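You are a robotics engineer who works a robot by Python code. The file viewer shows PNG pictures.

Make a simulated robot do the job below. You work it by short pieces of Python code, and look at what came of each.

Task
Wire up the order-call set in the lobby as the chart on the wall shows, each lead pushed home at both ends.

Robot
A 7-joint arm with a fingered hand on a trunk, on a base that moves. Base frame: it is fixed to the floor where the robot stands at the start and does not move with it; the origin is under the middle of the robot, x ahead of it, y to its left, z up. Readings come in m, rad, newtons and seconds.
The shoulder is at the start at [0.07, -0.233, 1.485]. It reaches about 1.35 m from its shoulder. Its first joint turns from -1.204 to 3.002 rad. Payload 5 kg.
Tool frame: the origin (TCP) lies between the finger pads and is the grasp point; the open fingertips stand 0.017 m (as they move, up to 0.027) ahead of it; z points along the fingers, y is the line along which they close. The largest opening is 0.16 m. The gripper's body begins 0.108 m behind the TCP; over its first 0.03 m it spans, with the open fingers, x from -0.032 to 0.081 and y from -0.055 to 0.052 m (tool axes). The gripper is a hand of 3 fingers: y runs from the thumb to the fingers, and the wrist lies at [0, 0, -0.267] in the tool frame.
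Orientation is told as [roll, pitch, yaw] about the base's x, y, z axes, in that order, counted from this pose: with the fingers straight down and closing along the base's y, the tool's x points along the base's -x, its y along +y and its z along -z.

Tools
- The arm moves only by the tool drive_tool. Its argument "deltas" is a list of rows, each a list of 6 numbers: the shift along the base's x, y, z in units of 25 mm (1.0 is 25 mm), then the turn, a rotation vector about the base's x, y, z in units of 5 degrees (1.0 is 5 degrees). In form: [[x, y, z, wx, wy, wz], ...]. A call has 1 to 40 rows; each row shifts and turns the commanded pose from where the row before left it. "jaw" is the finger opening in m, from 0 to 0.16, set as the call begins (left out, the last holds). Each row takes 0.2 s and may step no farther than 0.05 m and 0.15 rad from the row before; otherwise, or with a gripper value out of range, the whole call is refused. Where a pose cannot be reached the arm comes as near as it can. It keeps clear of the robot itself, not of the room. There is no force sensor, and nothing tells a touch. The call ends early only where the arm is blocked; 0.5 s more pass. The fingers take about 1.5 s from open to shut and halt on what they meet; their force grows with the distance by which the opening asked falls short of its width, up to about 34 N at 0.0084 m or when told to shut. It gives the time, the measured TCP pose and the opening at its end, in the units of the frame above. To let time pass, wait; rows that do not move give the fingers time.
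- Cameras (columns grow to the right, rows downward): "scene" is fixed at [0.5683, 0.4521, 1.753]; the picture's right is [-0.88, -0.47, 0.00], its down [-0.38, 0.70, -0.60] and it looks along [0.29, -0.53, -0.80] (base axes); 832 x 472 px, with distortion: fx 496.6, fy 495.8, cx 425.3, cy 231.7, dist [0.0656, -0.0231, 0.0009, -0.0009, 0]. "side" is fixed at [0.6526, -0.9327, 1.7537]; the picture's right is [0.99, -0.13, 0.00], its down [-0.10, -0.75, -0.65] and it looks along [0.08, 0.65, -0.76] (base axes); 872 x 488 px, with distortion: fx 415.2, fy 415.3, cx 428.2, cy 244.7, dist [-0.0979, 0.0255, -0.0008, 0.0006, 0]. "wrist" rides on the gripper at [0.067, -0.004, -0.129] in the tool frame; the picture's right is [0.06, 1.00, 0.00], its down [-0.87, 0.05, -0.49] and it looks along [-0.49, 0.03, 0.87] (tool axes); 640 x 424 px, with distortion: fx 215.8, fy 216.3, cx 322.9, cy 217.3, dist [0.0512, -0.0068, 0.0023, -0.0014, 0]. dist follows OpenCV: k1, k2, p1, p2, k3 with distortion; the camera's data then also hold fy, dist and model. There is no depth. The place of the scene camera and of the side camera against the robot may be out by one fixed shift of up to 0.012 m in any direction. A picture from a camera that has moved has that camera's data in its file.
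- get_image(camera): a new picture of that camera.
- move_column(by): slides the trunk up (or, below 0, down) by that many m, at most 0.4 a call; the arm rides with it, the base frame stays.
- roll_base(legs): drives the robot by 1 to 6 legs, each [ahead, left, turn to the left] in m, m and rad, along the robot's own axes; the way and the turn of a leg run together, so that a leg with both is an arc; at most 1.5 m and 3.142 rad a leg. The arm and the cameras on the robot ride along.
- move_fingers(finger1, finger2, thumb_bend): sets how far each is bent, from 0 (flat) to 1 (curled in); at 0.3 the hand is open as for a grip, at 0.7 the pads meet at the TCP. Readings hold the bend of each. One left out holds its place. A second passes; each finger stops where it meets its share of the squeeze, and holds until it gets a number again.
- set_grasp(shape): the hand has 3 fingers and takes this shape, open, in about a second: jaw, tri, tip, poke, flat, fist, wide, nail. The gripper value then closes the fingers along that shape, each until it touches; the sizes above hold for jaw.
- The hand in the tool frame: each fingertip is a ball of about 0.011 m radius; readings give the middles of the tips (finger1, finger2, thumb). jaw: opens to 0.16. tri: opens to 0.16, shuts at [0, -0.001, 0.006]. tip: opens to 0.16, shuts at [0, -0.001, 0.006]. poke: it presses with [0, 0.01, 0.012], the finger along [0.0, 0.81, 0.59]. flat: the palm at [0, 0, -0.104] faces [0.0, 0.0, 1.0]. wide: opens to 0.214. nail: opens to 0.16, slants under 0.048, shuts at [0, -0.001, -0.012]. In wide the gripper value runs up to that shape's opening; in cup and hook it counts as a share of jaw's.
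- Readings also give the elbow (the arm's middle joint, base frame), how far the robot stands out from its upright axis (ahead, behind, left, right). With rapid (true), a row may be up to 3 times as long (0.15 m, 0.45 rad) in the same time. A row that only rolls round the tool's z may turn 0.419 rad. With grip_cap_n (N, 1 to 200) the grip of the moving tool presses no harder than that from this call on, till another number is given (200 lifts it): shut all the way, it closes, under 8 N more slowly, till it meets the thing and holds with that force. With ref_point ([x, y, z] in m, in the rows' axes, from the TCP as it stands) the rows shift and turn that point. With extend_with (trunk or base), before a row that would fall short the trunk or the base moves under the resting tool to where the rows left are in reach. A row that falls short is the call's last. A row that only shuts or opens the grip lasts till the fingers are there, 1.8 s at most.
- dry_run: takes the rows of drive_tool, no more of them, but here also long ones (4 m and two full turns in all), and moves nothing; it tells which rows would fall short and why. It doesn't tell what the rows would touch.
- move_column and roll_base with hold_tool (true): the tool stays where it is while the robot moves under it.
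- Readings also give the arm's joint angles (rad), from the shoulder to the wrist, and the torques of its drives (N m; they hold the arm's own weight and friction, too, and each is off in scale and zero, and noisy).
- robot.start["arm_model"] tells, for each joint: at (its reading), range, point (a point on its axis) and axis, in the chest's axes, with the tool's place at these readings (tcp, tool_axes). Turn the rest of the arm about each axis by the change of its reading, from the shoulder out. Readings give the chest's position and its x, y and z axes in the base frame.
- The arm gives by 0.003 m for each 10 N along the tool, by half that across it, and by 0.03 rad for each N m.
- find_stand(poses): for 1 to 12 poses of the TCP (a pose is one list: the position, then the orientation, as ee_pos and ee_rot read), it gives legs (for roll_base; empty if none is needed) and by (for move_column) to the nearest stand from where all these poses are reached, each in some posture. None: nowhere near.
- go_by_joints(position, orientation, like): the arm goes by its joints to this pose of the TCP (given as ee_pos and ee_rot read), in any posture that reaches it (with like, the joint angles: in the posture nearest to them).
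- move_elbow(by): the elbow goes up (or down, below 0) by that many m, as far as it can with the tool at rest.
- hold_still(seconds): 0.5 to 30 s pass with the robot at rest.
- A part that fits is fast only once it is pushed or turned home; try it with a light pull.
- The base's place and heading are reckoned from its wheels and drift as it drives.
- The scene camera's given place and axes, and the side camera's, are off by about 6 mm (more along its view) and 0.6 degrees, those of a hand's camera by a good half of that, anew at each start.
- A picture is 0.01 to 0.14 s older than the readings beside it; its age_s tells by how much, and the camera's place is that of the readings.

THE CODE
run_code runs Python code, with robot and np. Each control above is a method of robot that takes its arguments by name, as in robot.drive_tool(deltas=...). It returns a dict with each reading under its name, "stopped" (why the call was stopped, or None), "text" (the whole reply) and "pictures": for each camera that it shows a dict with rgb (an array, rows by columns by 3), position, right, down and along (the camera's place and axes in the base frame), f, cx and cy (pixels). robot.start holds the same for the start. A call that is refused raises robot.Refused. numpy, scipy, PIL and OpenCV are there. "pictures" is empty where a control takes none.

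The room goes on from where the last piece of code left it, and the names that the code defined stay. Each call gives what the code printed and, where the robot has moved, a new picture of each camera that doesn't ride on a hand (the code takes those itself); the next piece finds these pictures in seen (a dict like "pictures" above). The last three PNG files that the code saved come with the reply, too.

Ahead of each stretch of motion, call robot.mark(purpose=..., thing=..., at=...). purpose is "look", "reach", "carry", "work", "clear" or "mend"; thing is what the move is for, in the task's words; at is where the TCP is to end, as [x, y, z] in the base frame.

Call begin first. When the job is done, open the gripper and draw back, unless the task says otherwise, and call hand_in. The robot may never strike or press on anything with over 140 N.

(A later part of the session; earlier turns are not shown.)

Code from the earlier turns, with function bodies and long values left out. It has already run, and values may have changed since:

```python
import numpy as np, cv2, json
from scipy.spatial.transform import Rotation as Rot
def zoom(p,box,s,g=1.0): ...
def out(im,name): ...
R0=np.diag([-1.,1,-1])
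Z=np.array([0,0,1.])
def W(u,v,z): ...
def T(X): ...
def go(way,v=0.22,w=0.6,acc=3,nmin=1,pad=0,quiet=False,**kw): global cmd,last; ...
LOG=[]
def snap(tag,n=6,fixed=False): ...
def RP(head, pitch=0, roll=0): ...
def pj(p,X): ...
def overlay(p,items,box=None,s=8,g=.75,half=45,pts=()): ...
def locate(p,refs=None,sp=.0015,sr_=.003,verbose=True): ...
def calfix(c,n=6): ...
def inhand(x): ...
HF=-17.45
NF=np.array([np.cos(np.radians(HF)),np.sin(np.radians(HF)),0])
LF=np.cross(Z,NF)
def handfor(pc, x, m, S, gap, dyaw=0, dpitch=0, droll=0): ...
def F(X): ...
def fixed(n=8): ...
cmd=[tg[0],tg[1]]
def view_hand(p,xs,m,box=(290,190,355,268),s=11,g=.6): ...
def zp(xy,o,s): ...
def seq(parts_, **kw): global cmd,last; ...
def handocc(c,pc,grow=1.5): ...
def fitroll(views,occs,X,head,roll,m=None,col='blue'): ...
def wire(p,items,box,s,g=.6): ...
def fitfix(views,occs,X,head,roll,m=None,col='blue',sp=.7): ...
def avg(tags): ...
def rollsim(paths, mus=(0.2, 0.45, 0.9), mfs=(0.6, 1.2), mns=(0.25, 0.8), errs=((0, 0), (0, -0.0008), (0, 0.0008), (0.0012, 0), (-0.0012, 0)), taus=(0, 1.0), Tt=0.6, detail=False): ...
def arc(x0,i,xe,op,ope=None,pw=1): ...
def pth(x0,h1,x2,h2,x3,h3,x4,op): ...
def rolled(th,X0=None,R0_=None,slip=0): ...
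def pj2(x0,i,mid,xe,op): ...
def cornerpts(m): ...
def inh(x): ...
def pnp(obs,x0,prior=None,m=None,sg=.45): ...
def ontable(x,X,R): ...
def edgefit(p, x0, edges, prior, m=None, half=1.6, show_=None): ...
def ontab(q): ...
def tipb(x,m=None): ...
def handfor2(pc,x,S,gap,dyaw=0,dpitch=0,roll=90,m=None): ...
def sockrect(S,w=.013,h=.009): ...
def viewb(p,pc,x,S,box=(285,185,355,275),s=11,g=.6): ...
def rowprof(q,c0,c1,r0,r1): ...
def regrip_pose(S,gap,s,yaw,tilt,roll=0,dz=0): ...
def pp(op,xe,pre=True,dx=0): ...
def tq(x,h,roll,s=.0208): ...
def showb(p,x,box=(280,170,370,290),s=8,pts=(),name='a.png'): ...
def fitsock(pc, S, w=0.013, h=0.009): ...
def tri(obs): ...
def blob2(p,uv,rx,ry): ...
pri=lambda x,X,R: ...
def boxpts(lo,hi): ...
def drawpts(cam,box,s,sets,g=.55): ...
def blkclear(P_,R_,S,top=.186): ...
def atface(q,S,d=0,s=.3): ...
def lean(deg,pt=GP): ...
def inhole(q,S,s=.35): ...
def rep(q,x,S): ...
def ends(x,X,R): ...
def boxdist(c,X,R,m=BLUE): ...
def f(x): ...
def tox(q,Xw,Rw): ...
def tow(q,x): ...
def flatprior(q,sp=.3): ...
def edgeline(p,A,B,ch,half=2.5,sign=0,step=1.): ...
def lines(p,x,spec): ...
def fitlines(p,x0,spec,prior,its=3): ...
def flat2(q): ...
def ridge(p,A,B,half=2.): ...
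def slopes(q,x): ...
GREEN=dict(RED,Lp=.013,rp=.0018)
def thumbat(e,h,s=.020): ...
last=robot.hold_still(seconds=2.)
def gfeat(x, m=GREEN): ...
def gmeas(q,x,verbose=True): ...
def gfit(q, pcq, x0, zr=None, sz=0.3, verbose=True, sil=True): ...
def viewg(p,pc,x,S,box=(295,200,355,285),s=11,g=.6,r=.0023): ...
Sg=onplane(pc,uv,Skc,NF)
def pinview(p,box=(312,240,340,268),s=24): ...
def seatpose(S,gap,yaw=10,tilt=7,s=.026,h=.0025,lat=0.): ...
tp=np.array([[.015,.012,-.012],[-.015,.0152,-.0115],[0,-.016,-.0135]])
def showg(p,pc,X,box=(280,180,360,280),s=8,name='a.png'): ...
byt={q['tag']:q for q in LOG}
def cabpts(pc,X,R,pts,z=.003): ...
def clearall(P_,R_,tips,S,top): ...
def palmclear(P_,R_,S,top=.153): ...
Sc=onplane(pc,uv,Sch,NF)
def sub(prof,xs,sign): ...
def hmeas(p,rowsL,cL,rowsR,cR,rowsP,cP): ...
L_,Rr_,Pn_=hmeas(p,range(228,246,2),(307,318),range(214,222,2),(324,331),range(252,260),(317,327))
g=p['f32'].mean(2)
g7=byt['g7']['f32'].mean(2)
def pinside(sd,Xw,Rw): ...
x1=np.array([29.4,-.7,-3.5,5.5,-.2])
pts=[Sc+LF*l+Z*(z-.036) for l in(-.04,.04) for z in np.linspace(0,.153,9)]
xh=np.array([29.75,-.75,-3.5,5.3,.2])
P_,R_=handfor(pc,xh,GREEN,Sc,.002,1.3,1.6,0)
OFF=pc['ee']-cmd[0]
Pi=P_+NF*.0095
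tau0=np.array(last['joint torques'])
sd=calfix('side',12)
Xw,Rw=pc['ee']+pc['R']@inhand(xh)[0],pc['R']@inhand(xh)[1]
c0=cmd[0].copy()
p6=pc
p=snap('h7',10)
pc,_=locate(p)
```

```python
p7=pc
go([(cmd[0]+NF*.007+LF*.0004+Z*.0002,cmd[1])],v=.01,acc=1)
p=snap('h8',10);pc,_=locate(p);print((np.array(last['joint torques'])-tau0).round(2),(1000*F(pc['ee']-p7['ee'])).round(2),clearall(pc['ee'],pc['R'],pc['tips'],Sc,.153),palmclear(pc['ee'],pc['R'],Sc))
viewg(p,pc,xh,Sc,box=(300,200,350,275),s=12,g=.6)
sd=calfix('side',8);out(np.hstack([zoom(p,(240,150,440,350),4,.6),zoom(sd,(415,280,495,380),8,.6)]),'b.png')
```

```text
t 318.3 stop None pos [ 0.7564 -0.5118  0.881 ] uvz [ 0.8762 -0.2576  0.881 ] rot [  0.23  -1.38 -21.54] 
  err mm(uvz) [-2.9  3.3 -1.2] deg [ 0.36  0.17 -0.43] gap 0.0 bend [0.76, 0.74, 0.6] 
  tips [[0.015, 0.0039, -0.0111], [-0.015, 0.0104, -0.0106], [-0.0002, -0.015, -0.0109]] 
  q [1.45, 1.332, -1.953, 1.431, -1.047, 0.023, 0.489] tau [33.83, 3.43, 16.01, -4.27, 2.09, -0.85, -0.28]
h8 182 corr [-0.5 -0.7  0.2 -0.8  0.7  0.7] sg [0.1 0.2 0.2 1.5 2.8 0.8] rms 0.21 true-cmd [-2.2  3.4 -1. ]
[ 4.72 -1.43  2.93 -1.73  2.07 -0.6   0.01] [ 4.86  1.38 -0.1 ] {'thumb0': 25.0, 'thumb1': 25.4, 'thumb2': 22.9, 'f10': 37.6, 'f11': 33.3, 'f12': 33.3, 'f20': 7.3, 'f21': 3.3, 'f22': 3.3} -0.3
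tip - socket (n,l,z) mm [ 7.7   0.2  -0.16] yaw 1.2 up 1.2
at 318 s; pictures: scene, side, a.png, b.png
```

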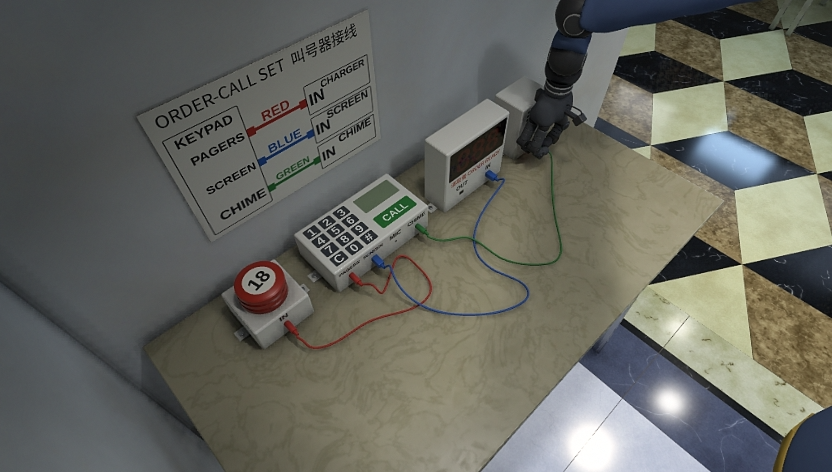

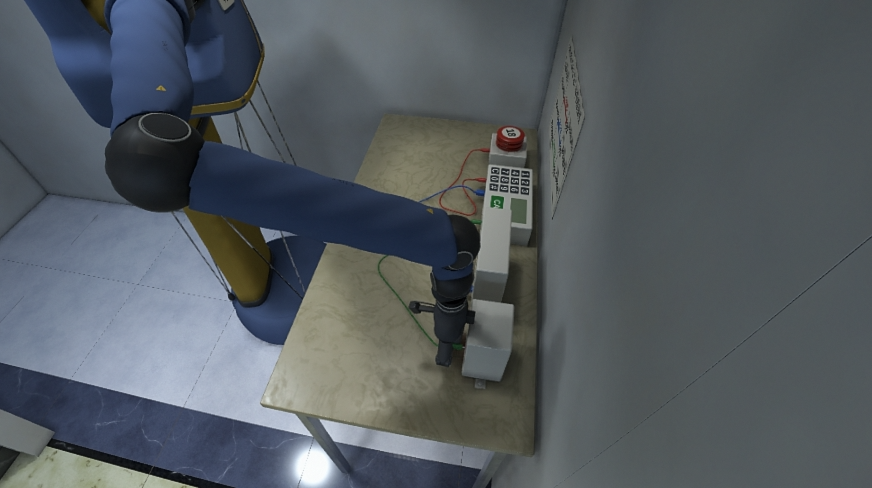

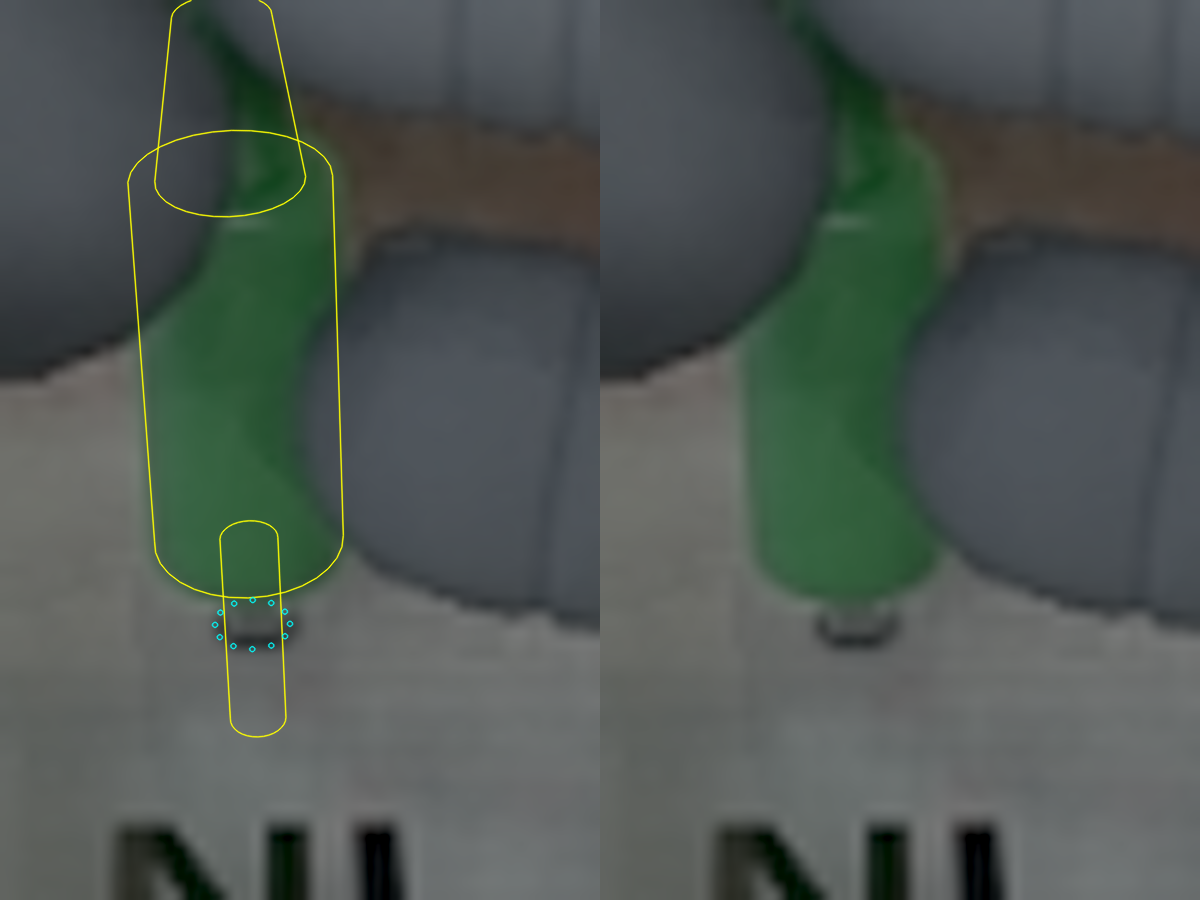

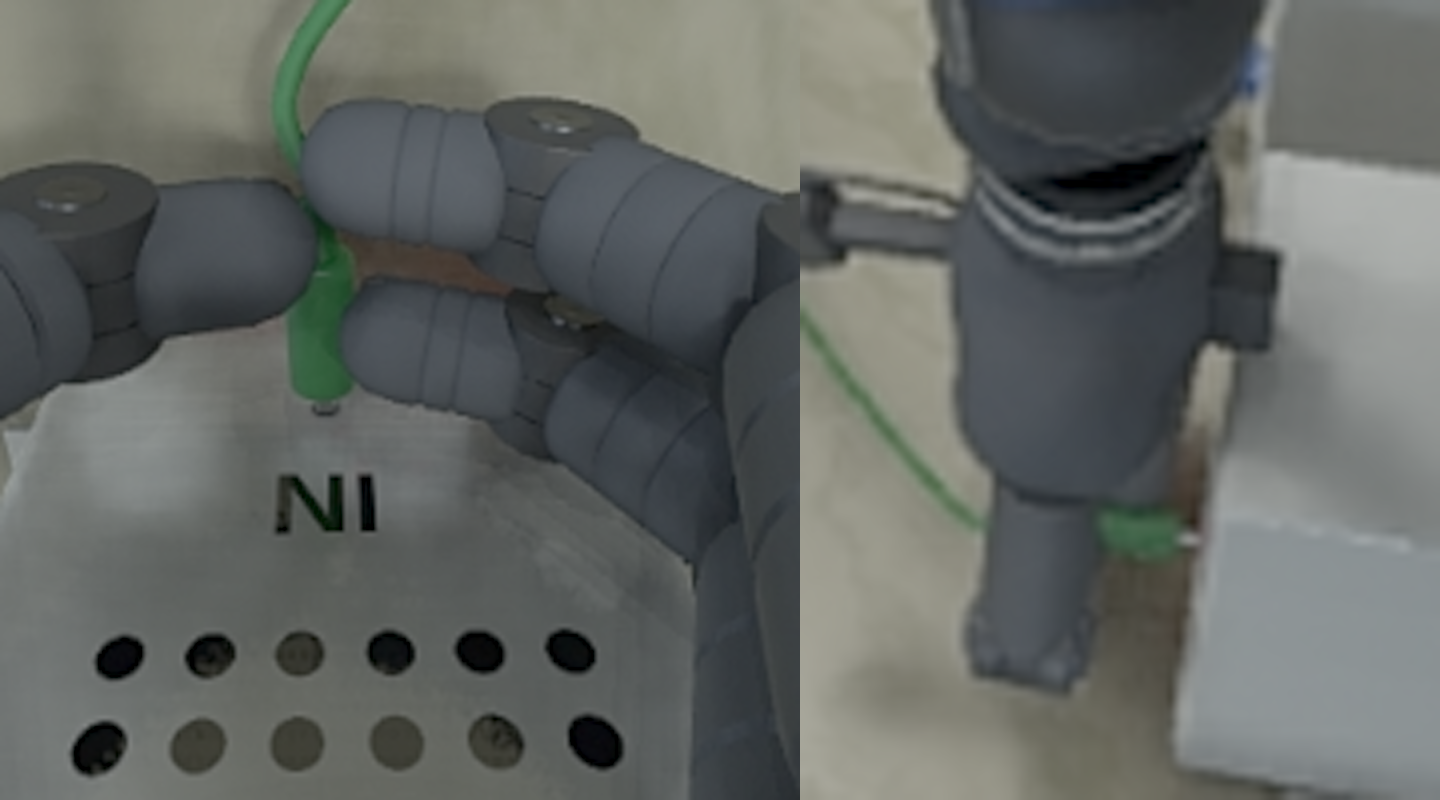

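```python
Xw=pc['ee']+pc['R']@inhand(xh)[0];gap=-(Xw-Sc)@NF;print(gap)
OFF=W(-.0002,.0026,-.0005)
Pn,Rn=seatpose(Sc,gap,10,12)
print([(1000*F(Pn+OFF+Rn@t-(Sc-NF*gap))).round(1) for t in tp],clearall(Pn+OFF+NF*gap,Rn,tp,Sc,.153),palmclear(Pn+OFF+NF*gap,Rn,Sc),blkclear(Pn+NF*gap,Rn,Sc,.153))
print('A was',[(1000*F(pq_['ee']+pq_['R']@t-(Sg-NF*.0063))).round(1) for pq_ in [locate(byt['g11'],verbose=False)[0]] for t in byt['g11']['tips']])
robot.mark(purpose='reach',thing='green lead, second plug: grip with the palm clear of the chime',at=[float(a) for a in Pn])
go([(cmd[0]-NF*.002,cmd[1])],v=.01,acc=1,quiet=True)
seq([([tuple(cmd)],.01,1,1),([(Pn,Rn)],.014,2,0)],jaw=.02)
p=snap('h9',8);pc,_=locate(p)
print([(1000*F(pc['ee']+pc['R']@t-(Sc-NF*gap))).round(1) for t in p['tips']])
showg(p,pc,Sc-NF*gap)
```

```text
0.006289224669725474
[array([-44.8,   8. ,  -2.2]), array([-16.4,  16.3,   3.6]), array([-25.8, -17.1,   2.4])] {'thumb0': 10.1, 'thumb1': 9.7, 'thumb2': 9.7, 'f10': 34.2, 'f11': 39.5, 'f12': 47.6, 'f20': 5.8, 'f21': 11.1, 'f22': 18.7} 4.1 2.9
A was [array([-46.3,  15. ,  -0.1]), array([-16.6,  21.3,   3.8]), array([-24.2, -24.2,   3.2])]
t 321.1 stop None pos [ 0.759  -0.5161  0.874 ] uvz [ 0.88   -0.2609  0.874 ] rot [ -0.11 -11.52  -7.68] 
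  err mm(uvz) [ 0.1  3.7 -1.5] deg [-0.05  0.49 -0.25] gap 0.0201 bend [0.7, 0.7, 0.55] 
  tips [[0.0155, 0.0205, -0.0118], [-0.0144, 0.0208, -0.0119], [0.0002, -0.0217, -0.0134]] 
  q [1.417, 1.426, -1.955, 1.539, -0.836, -0.065, 0.241] tau [24.08, 7.28, 13.29, -1.42, 0.77, -0.19, -0.21]
h9 198 corr [-0.6 -0.5  1.1 -0.9 -2.5  2.6] sg [0.1 0.2 0.1 0.9 3.1 0.8] rms 0.17 true-cmd [ 0.6  2.9 -0.4]
[array([-46.8,  16.8,  -2.4]), array([-18. ,  22.1,   3.8]), array([-25.1, -22.3,   2.4])]
at 321 s; pictures: scene, side, a.png
```

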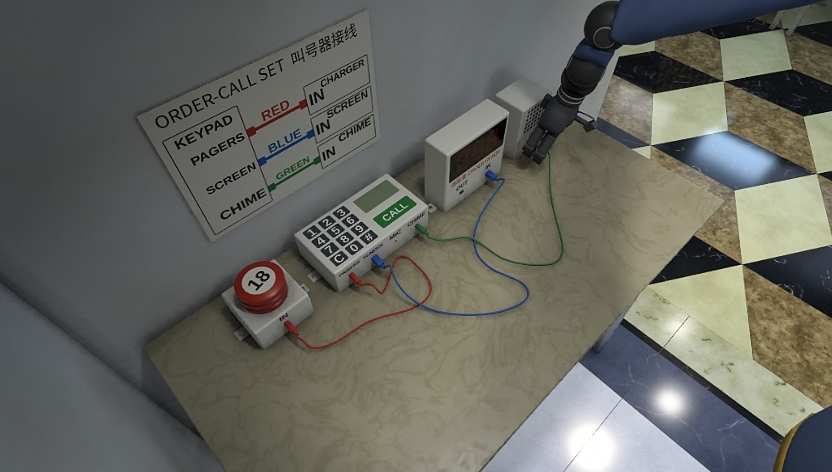

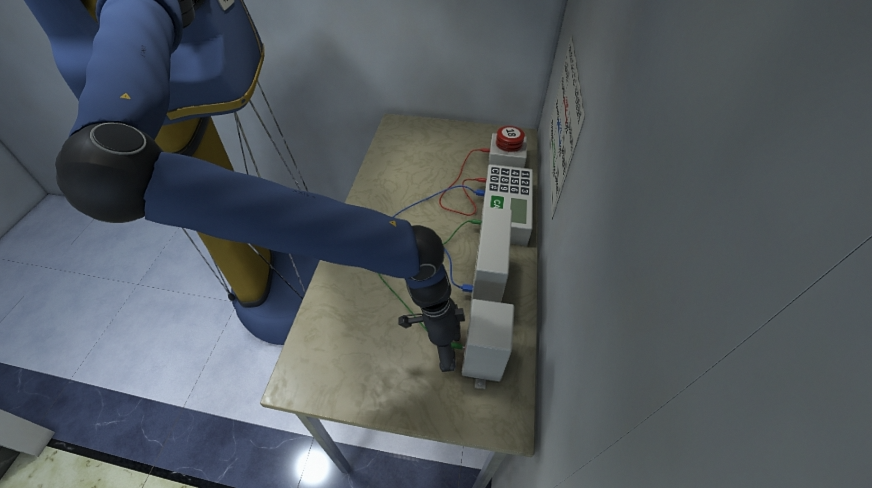

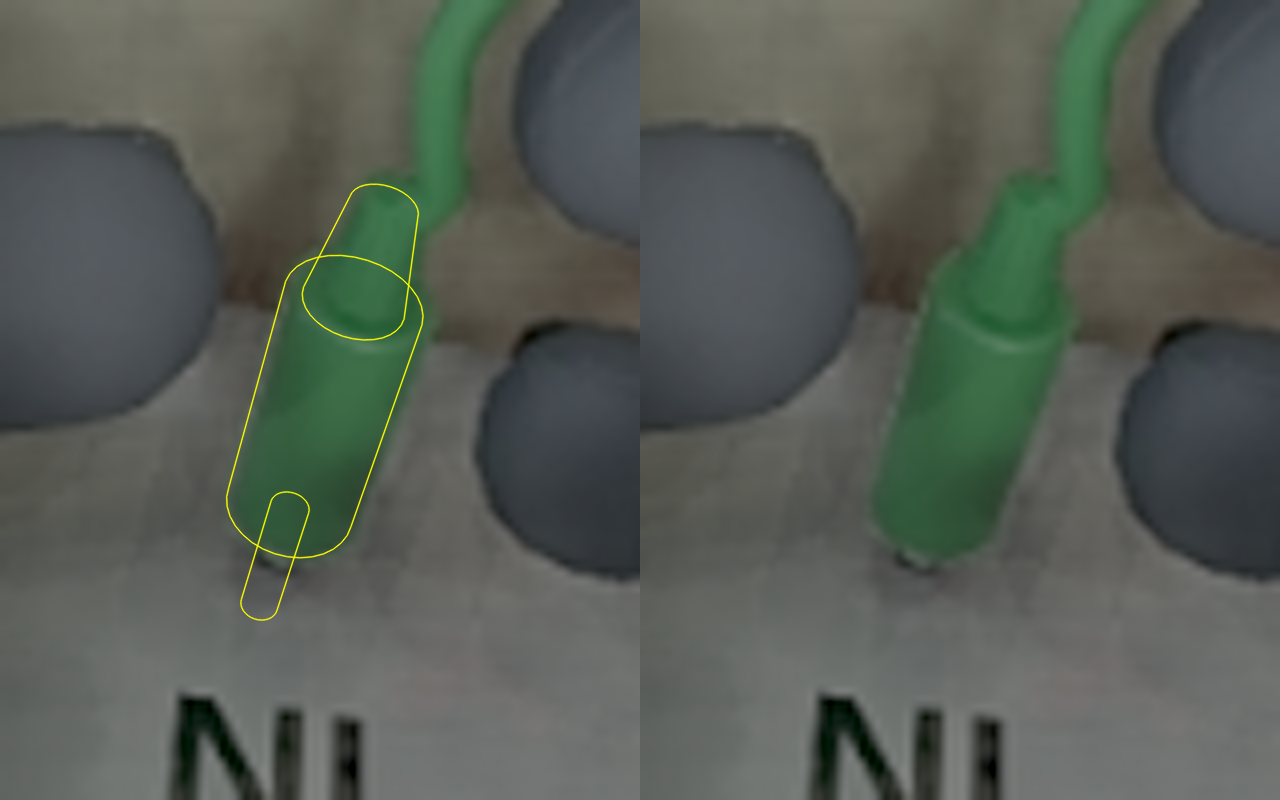

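```python
go([(cmd[0]+Z*.0005,cmd[1])],acc=1,jaw=.002,grip_cap_n=24,pad=1,quiet=True)
q=snap('h10',6);pq,_=locate(q);tau0=np.array(last['joint torques']);print(last['fingertips'],(1000*T(q['ee']-cmd[0])).round(1))
robot.mark(purpose='work',thing='green lead, second plug: push home in chime IN',at=[float(a) for a in cmd[0]+NF*.0065])
go([(cmd[0]+NF*.0115,cmd[1])],v=.011,acc=1)
p=snap('h11',8);pc,_=locate(p);print((np.array(last['joint torques'])-tau0).round(2),(1000*F(pc['ee']-pq['ee'])).round(2))
showg(q,pq,Sc-NF*gap,name='b.png');showg(p,pc,Sc)
```

```text
h10 208 corr [-1.4 -1.6 -0.1 -1.1 -0.8  1.5] sg [0.1 0.2 0.1 1.  2.2 0.7] rms 0.15 true-cmd [ 0.1  1.7 -0.4]
[[0.0149, 0.0092, -0.0129], [-0.0146, 0.0106, -0.012], [0.0, -0.0157, -0.0139]] [ 0.3  3.6 -0.2]
t 324.2 stop None pos [ 0.7605 -0.5186  0.8742] uvz [ 0.8822 -0.2628  0.8742] rot [  0.   -11.63  -7.73] 
  err mm(uvz) [-9.2  1.7 -1.8] deg [ 0.05  0.37 -0.28] gap 0.0025 bend [0.75, 0.74, 0.87] 
  tips [[0.015, 0.0082, -0.0126], [-0.0151, 0.0124, -0.0129], [-0.0001, -0.0139, -0.0142]] 
  q [1.412, 1.417, -1.951, 1.524, -0.836, -0.056, 0.237] tau [35.46, 2.66, 21.67, -9.2, 6.97, -3.12, -0.24]
h11 212 corr [ 0.  -0.6  1.2 -1.1 -2.8  0.7] sg [0.1 0.2 0.1 0.9 2.4 0.7] rms 0.16 true-cmd [-8.2  3.8 -0.6]
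[11.08 -4.25  8.51 -6.77  6.1  -2.71  0.09] [ 2.98 -0.57 -0.27]
at 324 s; pictures: scene, side, b.png, a.png
```

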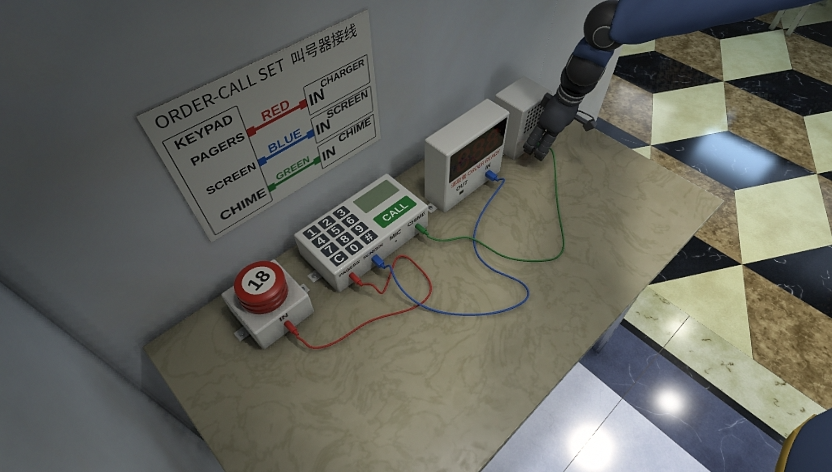

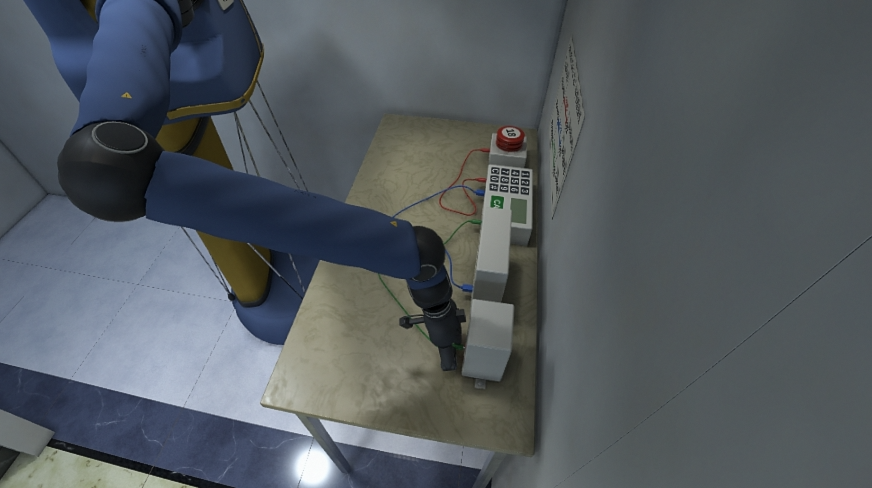

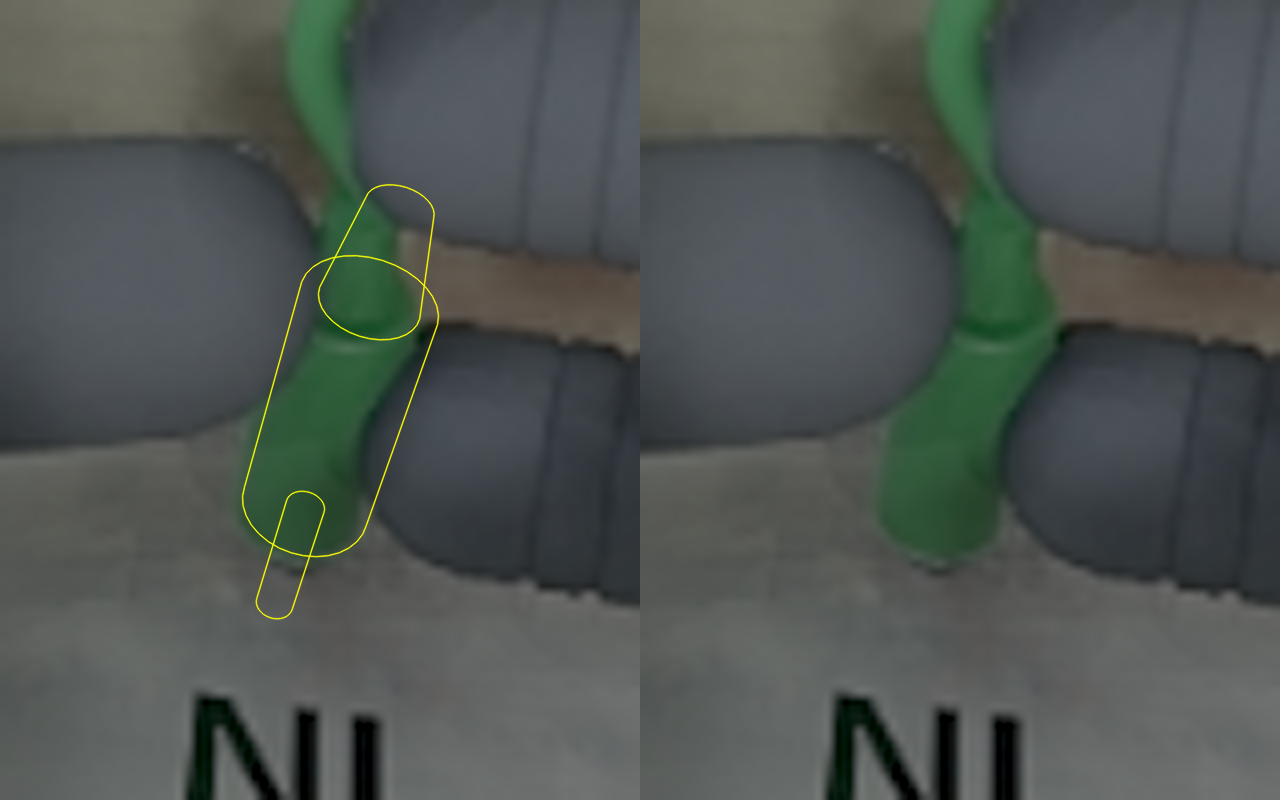

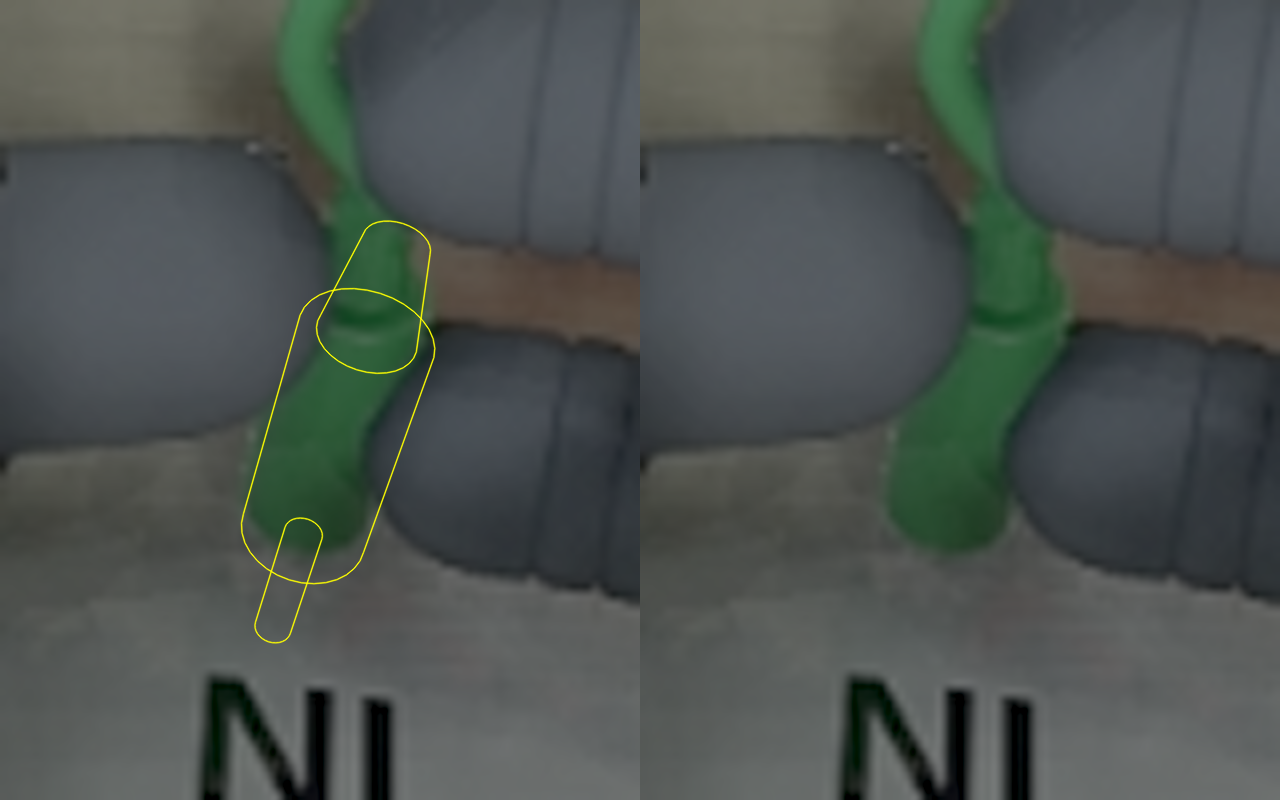

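```python
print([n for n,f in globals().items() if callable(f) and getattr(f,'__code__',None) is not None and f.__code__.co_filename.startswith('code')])
am=robot.start['arm_model'];print(type(am), am.keys() if isinstance(am,dict) else am)
print(last['chest position'],last['chest axes'])
out(zoom(p,(0,0,640,424),2,.7),'a.png')
sc,sd=fixed(10);out(np.hstack([zoom(sd,(415,280,495,380),8,.6),zoom(sc,(500,75,580,175),8,.6)]),'b.png')
```

```text
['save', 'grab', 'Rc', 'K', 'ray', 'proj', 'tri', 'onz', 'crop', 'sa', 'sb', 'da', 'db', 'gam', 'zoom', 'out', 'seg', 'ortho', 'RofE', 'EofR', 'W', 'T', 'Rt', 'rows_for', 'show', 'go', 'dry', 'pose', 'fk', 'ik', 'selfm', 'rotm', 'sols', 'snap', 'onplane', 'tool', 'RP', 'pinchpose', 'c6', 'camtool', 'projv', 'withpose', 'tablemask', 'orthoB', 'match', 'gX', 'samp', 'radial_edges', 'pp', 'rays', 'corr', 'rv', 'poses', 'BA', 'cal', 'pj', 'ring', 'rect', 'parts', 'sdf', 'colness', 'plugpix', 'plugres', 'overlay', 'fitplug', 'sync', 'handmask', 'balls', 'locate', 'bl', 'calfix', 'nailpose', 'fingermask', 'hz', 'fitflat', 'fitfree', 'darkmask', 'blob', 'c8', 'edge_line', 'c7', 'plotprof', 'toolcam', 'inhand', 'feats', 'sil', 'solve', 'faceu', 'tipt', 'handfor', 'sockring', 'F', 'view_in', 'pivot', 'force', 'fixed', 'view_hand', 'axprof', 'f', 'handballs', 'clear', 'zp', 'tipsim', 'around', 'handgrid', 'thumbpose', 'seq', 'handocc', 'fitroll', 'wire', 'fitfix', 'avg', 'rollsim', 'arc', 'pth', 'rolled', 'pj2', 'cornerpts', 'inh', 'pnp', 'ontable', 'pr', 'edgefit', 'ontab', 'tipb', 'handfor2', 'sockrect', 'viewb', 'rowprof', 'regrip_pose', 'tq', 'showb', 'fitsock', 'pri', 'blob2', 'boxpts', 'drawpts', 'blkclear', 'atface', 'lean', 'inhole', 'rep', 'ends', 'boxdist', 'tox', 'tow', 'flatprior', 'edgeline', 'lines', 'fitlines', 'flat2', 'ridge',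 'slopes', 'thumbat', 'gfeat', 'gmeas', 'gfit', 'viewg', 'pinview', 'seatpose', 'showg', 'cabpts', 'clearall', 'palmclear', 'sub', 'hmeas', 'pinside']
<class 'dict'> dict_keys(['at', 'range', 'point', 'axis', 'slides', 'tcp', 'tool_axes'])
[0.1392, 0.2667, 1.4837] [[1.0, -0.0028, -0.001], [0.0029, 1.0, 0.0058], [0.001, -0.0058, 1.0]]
at 324 s; pictures: a.png, b.png
```

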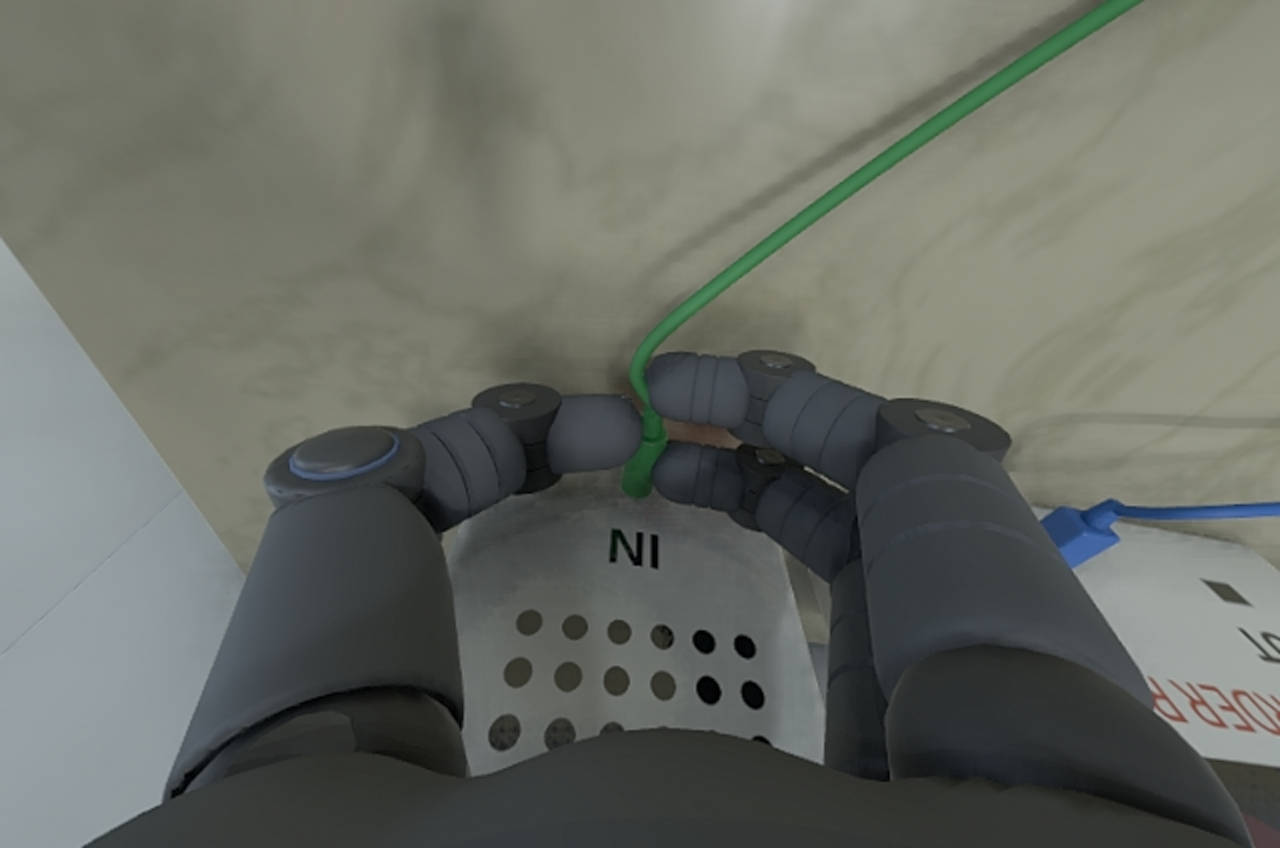

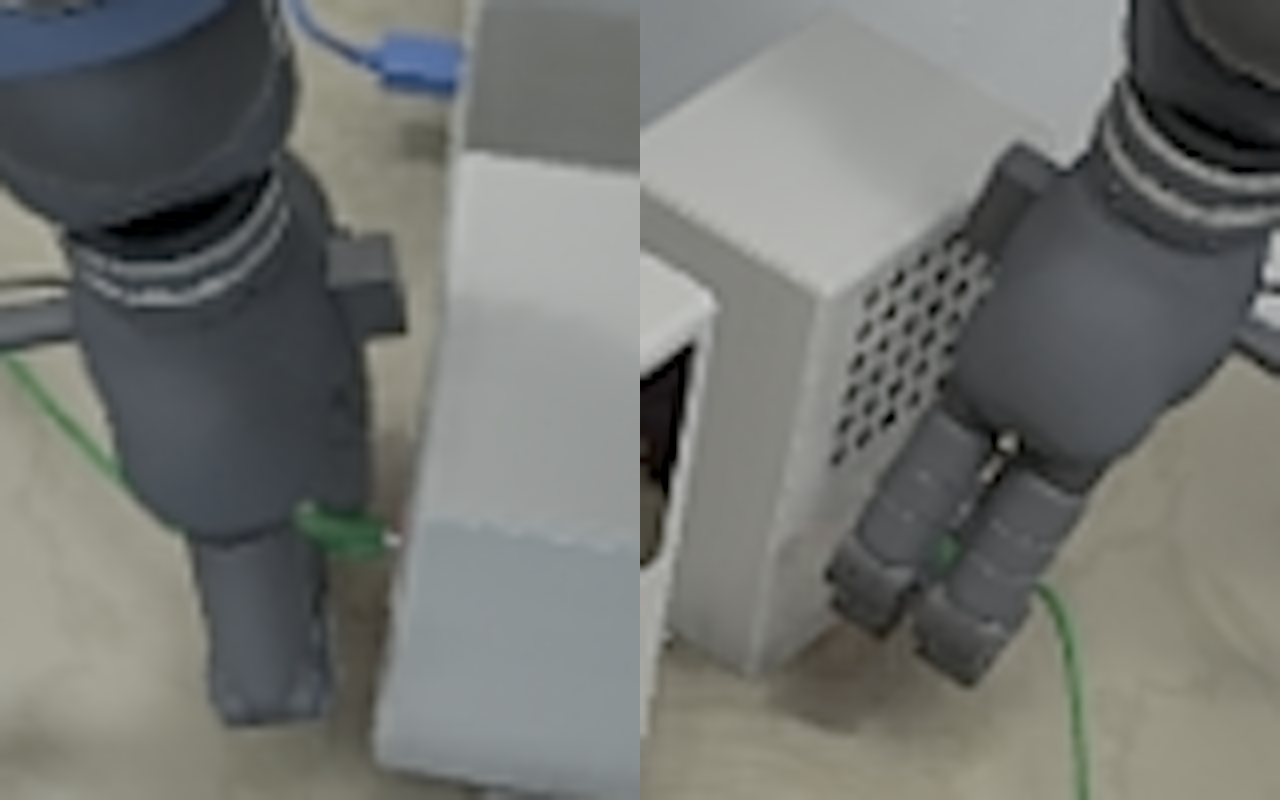

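```python
def wrench(qj,dt):
    am=robot.start['arm_model'];dq=np.array(qj)-np.array(am['at']);Rm=np.eye(3);t=np.zeros(3);ax=[];pt=[]
    for i in range(7):
        a=Rm@np.array(am['axis'][i]);o=Rm@np.array(am['point'][i])+t;ax.append(a);pt.append(o)
        Ri=Rot.from_rotvec(a*dq[i]).as_matrix();Rm=Ri@Rm;t=Ri@(t-o)+o
    tcp=Rm@np.array(am['tcp'])+t+Z*.012
    J=np.array([np.cross(a,tcp-o) for a,o in zip(ax,pt)]);w=np.array([1,1,1,1,3,3,3.])
    f=np.linalg.lstsq(J*w[:,None],np.array(dt)*w,rcond=None)[0]
    return F(f).round(1),(J@f-dt).round(2)
print('B now',wrench(p['q'],np.array(last['joint torques'])-tau0))
print('B first',wrench(byt['h8']['q'] if 'h8' in byt else [q_ for q_ in LOG if q_['tag']=='h8'][0]['q'],[4.72,-1.43,2.93,-1.73,2.07,-0.6,0.01]))
byt={q_['tag']:q_ for q_ in LOG}
print('A last',wrench(byt['g14']['q'],[9.81,1.77,4.12,-12.06,2.36,-4.52,0.09]))
pg13,_=locate(byt['g13'],verbose=False)
box=(295,200,345,262)
out(np.hstack([overlay(pg13,[(GREEN,Sg,RP(HF))],box=box,s=12,g=.6),overlay(pc,[(GREEN,Sc-NF*.0038,RP(HF))],box=box,s=12,g=.6)]),'a.png')
```

```text
B now (array([20.9, -3.2, -1.4]), array([-0.65, -0.27,  0.95,  0.09, -0.11, -0.12, -0.08]))
B first (array([ 6.3, -0.3,  1.5]), array([-0.44, -0.32,  0.67,  0.12, -0.1 , -0.14, -0.01]))
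A last (array([20. , -2.6, -2.1]), array([-0.48,  0.86,  0.56,  0.91,  0.11, -0.17, -0.08]))
at 324 s; pictures: a.png
```

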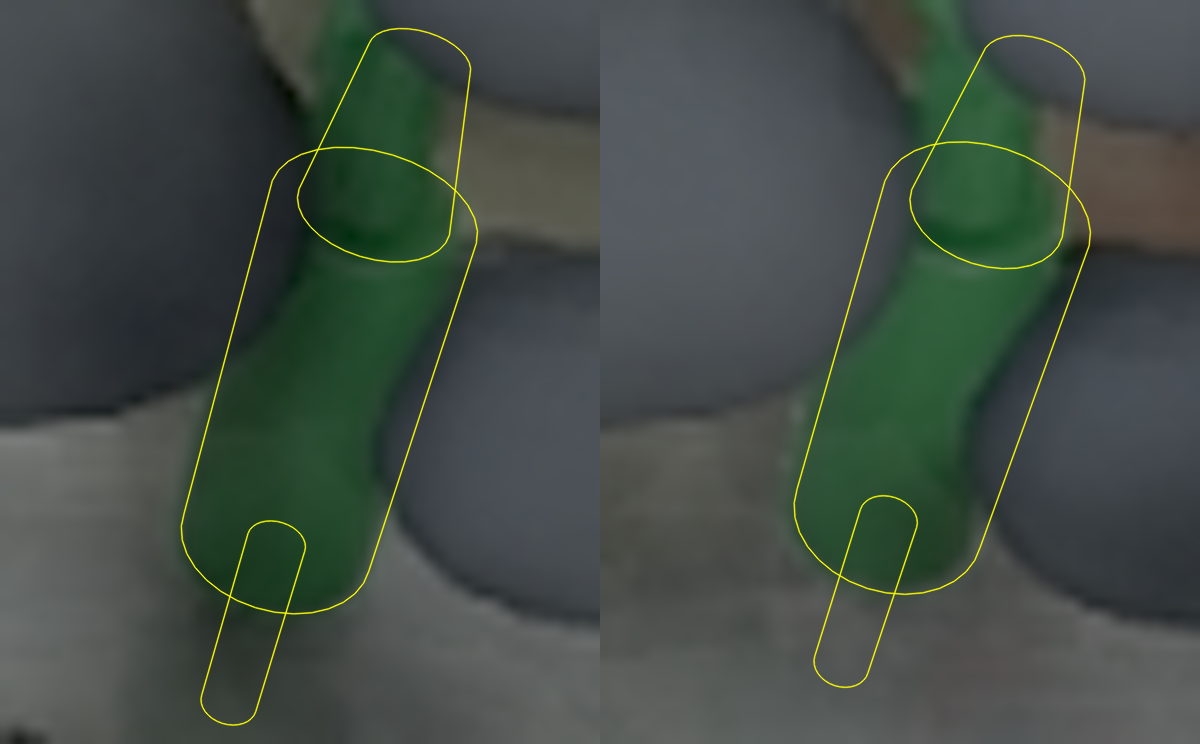

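```python
p11=pc
go([(cmd[0]+LF*.0011+Z*.0003,cmd[1]),(cmd[0]+NF*.0025+LF*.0013+Z*.0004,cmd[1])],v=.005,acc=1)
p=snap('h12',8);pc,_=locate(p);print(wrench(p['q'],np.array(last['joint torques'])-tau0),(1000*F(pc['ee']-p11['ee'])).round(2))
showg(p,pc,Sc)
```

```text
t 325.2 stop None pos [ 0.7653 -0.5198  0.8754] uvz [ 0.8871 -0.2625  0.8754] rot [ -0.11 -11.63  -7.85] 
  err mm(uvz) [-6.7  0.7 -1. ] deg [-0.06  0.38 -0.42] gap 0.0021 bend [0.75, 0.74, 0.87] 
  tips [[0.015, 0.0082, -0.0126], [-0.0151, 0.0124, -0.0129], [-0.0001, -0.0139, -0.0142]] 
  q [1.412, 1.412, -1.948, 1.518, -0.836, -0.054, 0.239] tau [32.89, 2.08, 19.28, -5.81, 5.36, -1.76, -0.24]
h12 205 corr [-0.9  0.3  0.4 -0.6 -3.9  1.4] sg [0.1 0.2 0.1 0.9 2.6 0.7] rms 0.14 true-cmd [-7.1  3.  -0.6]
(array([14.4,  0. , -0.7]), array([-0.82,  0.01,  1.02,  0.17, -0.03, -0.08, -0.09])) [3.83 0.91 0.41]
at 325 s; pictures: scene, side, a.png
```

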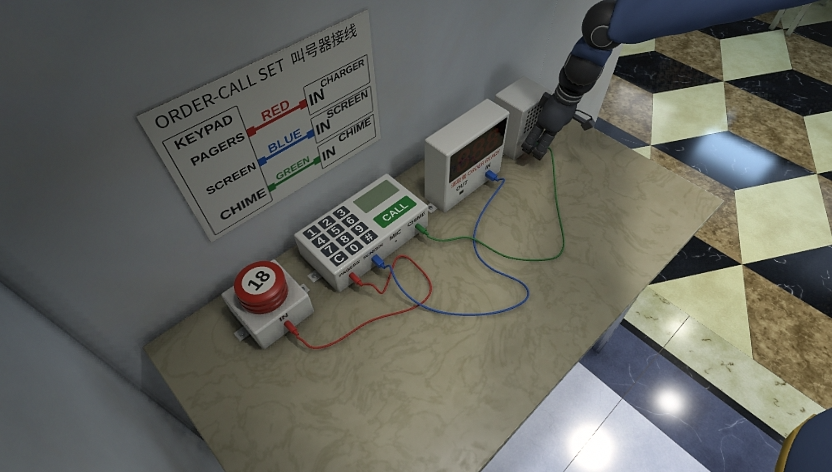

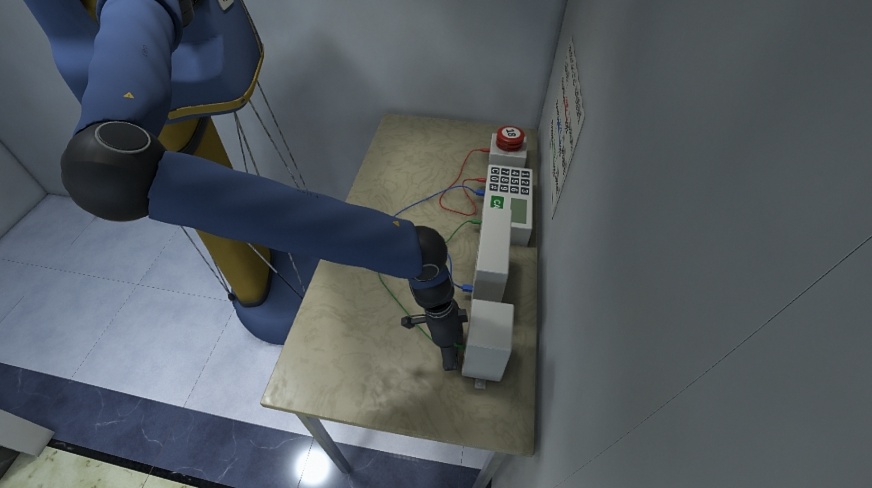

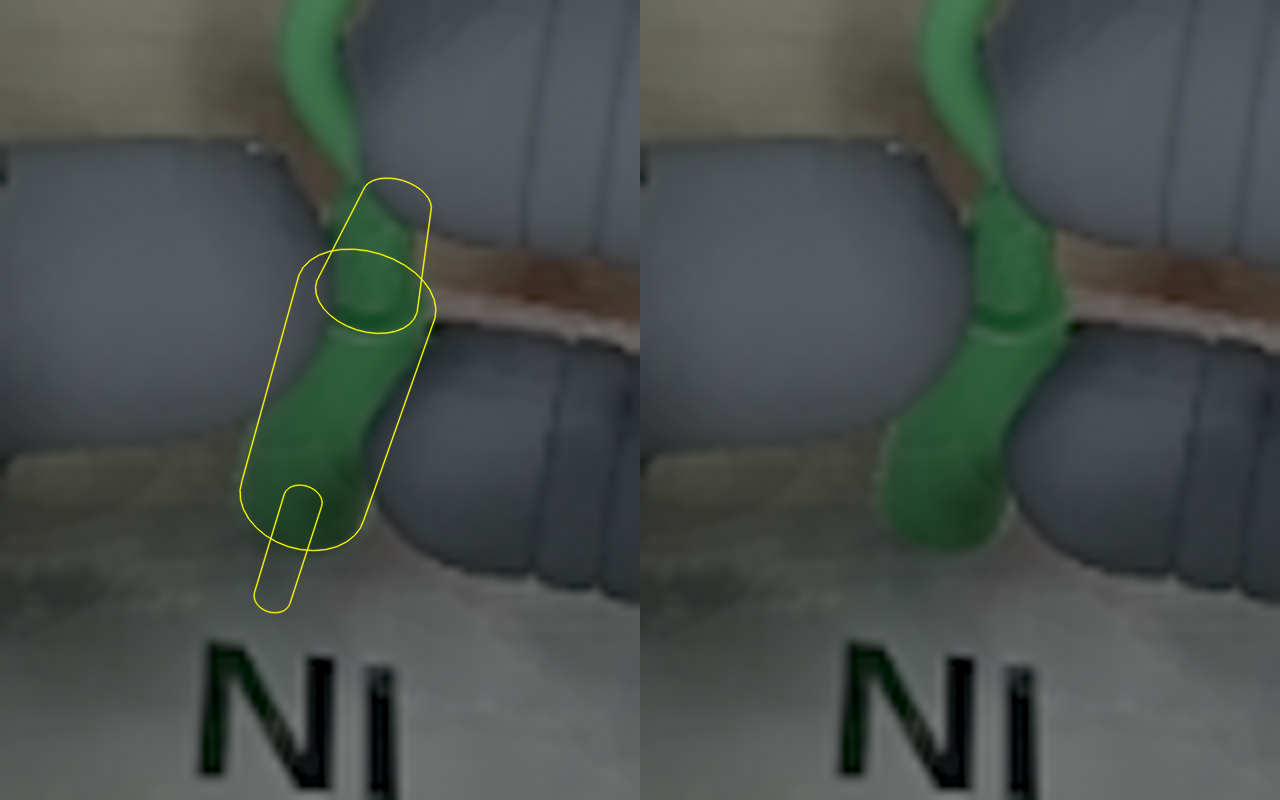

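```python
p10=pc
robot.mark(purpose='work',thing='green lead, second plug: press home in chime IN and check with a light pull',at=[float(a) for a in cmd[0]-NF*.008])
go([(cmd[0]+NF*.0028,cmd[1])],v=.008,acc=1,pad=1,quiet=True)
q=snap('h13',6);pq,_=locate(q);print('push',wrench(q['q'],np.array(last['joint torques'])-tau0),(1000*F(pq['ee']-p10['ee'])).round(2))
showg(q,pq,Sc,name='b.png')
go([(cmd[0]-NF*.0112,cmd[1])],v=.013,acc=1,pad=1,quiet=True)
p=snap('h14',6);pc,_=locate(p);print('pull',wrench(p['q'],np.array(last['joint torques'])-tau0),(1000*F(pc['ee']-p10['ee'])).round(2))
showg(p,pc,Sc)
```

```text
h13 206 corr [-0.8  0.3  0.3 -0.7 -2.   1.9] sg [0.1 0.2 0.1 1.  2.6 0.7] rms 0.16 true-cmd [-9.3  3.7 -0.9]
push (array([22.8, -1.1, -2.1]), array([-1.04, -0.2 ,  1.41,  0.16, -0.11, -0.14, -0.  ])) [ 0.46 -0.01 -0.26]
h14 202 corr [ 0.3  0.5  0.6 -2.2 -1.5 -1.4] sg [0.1 0.2 0.1 1.  2.5 0.7] rms 0.16 true-cmd [ 0.6  2.3 -0.7]
pull (array([-3.7,  2.8,  1.3]), array([-0.28,  0.13,  0.28, -0.19,  0.03,  0.08, -0.05])) [-0.9   1.67 -0.03]
at 327 s; pictures: scene, side, b.png, a.png
```

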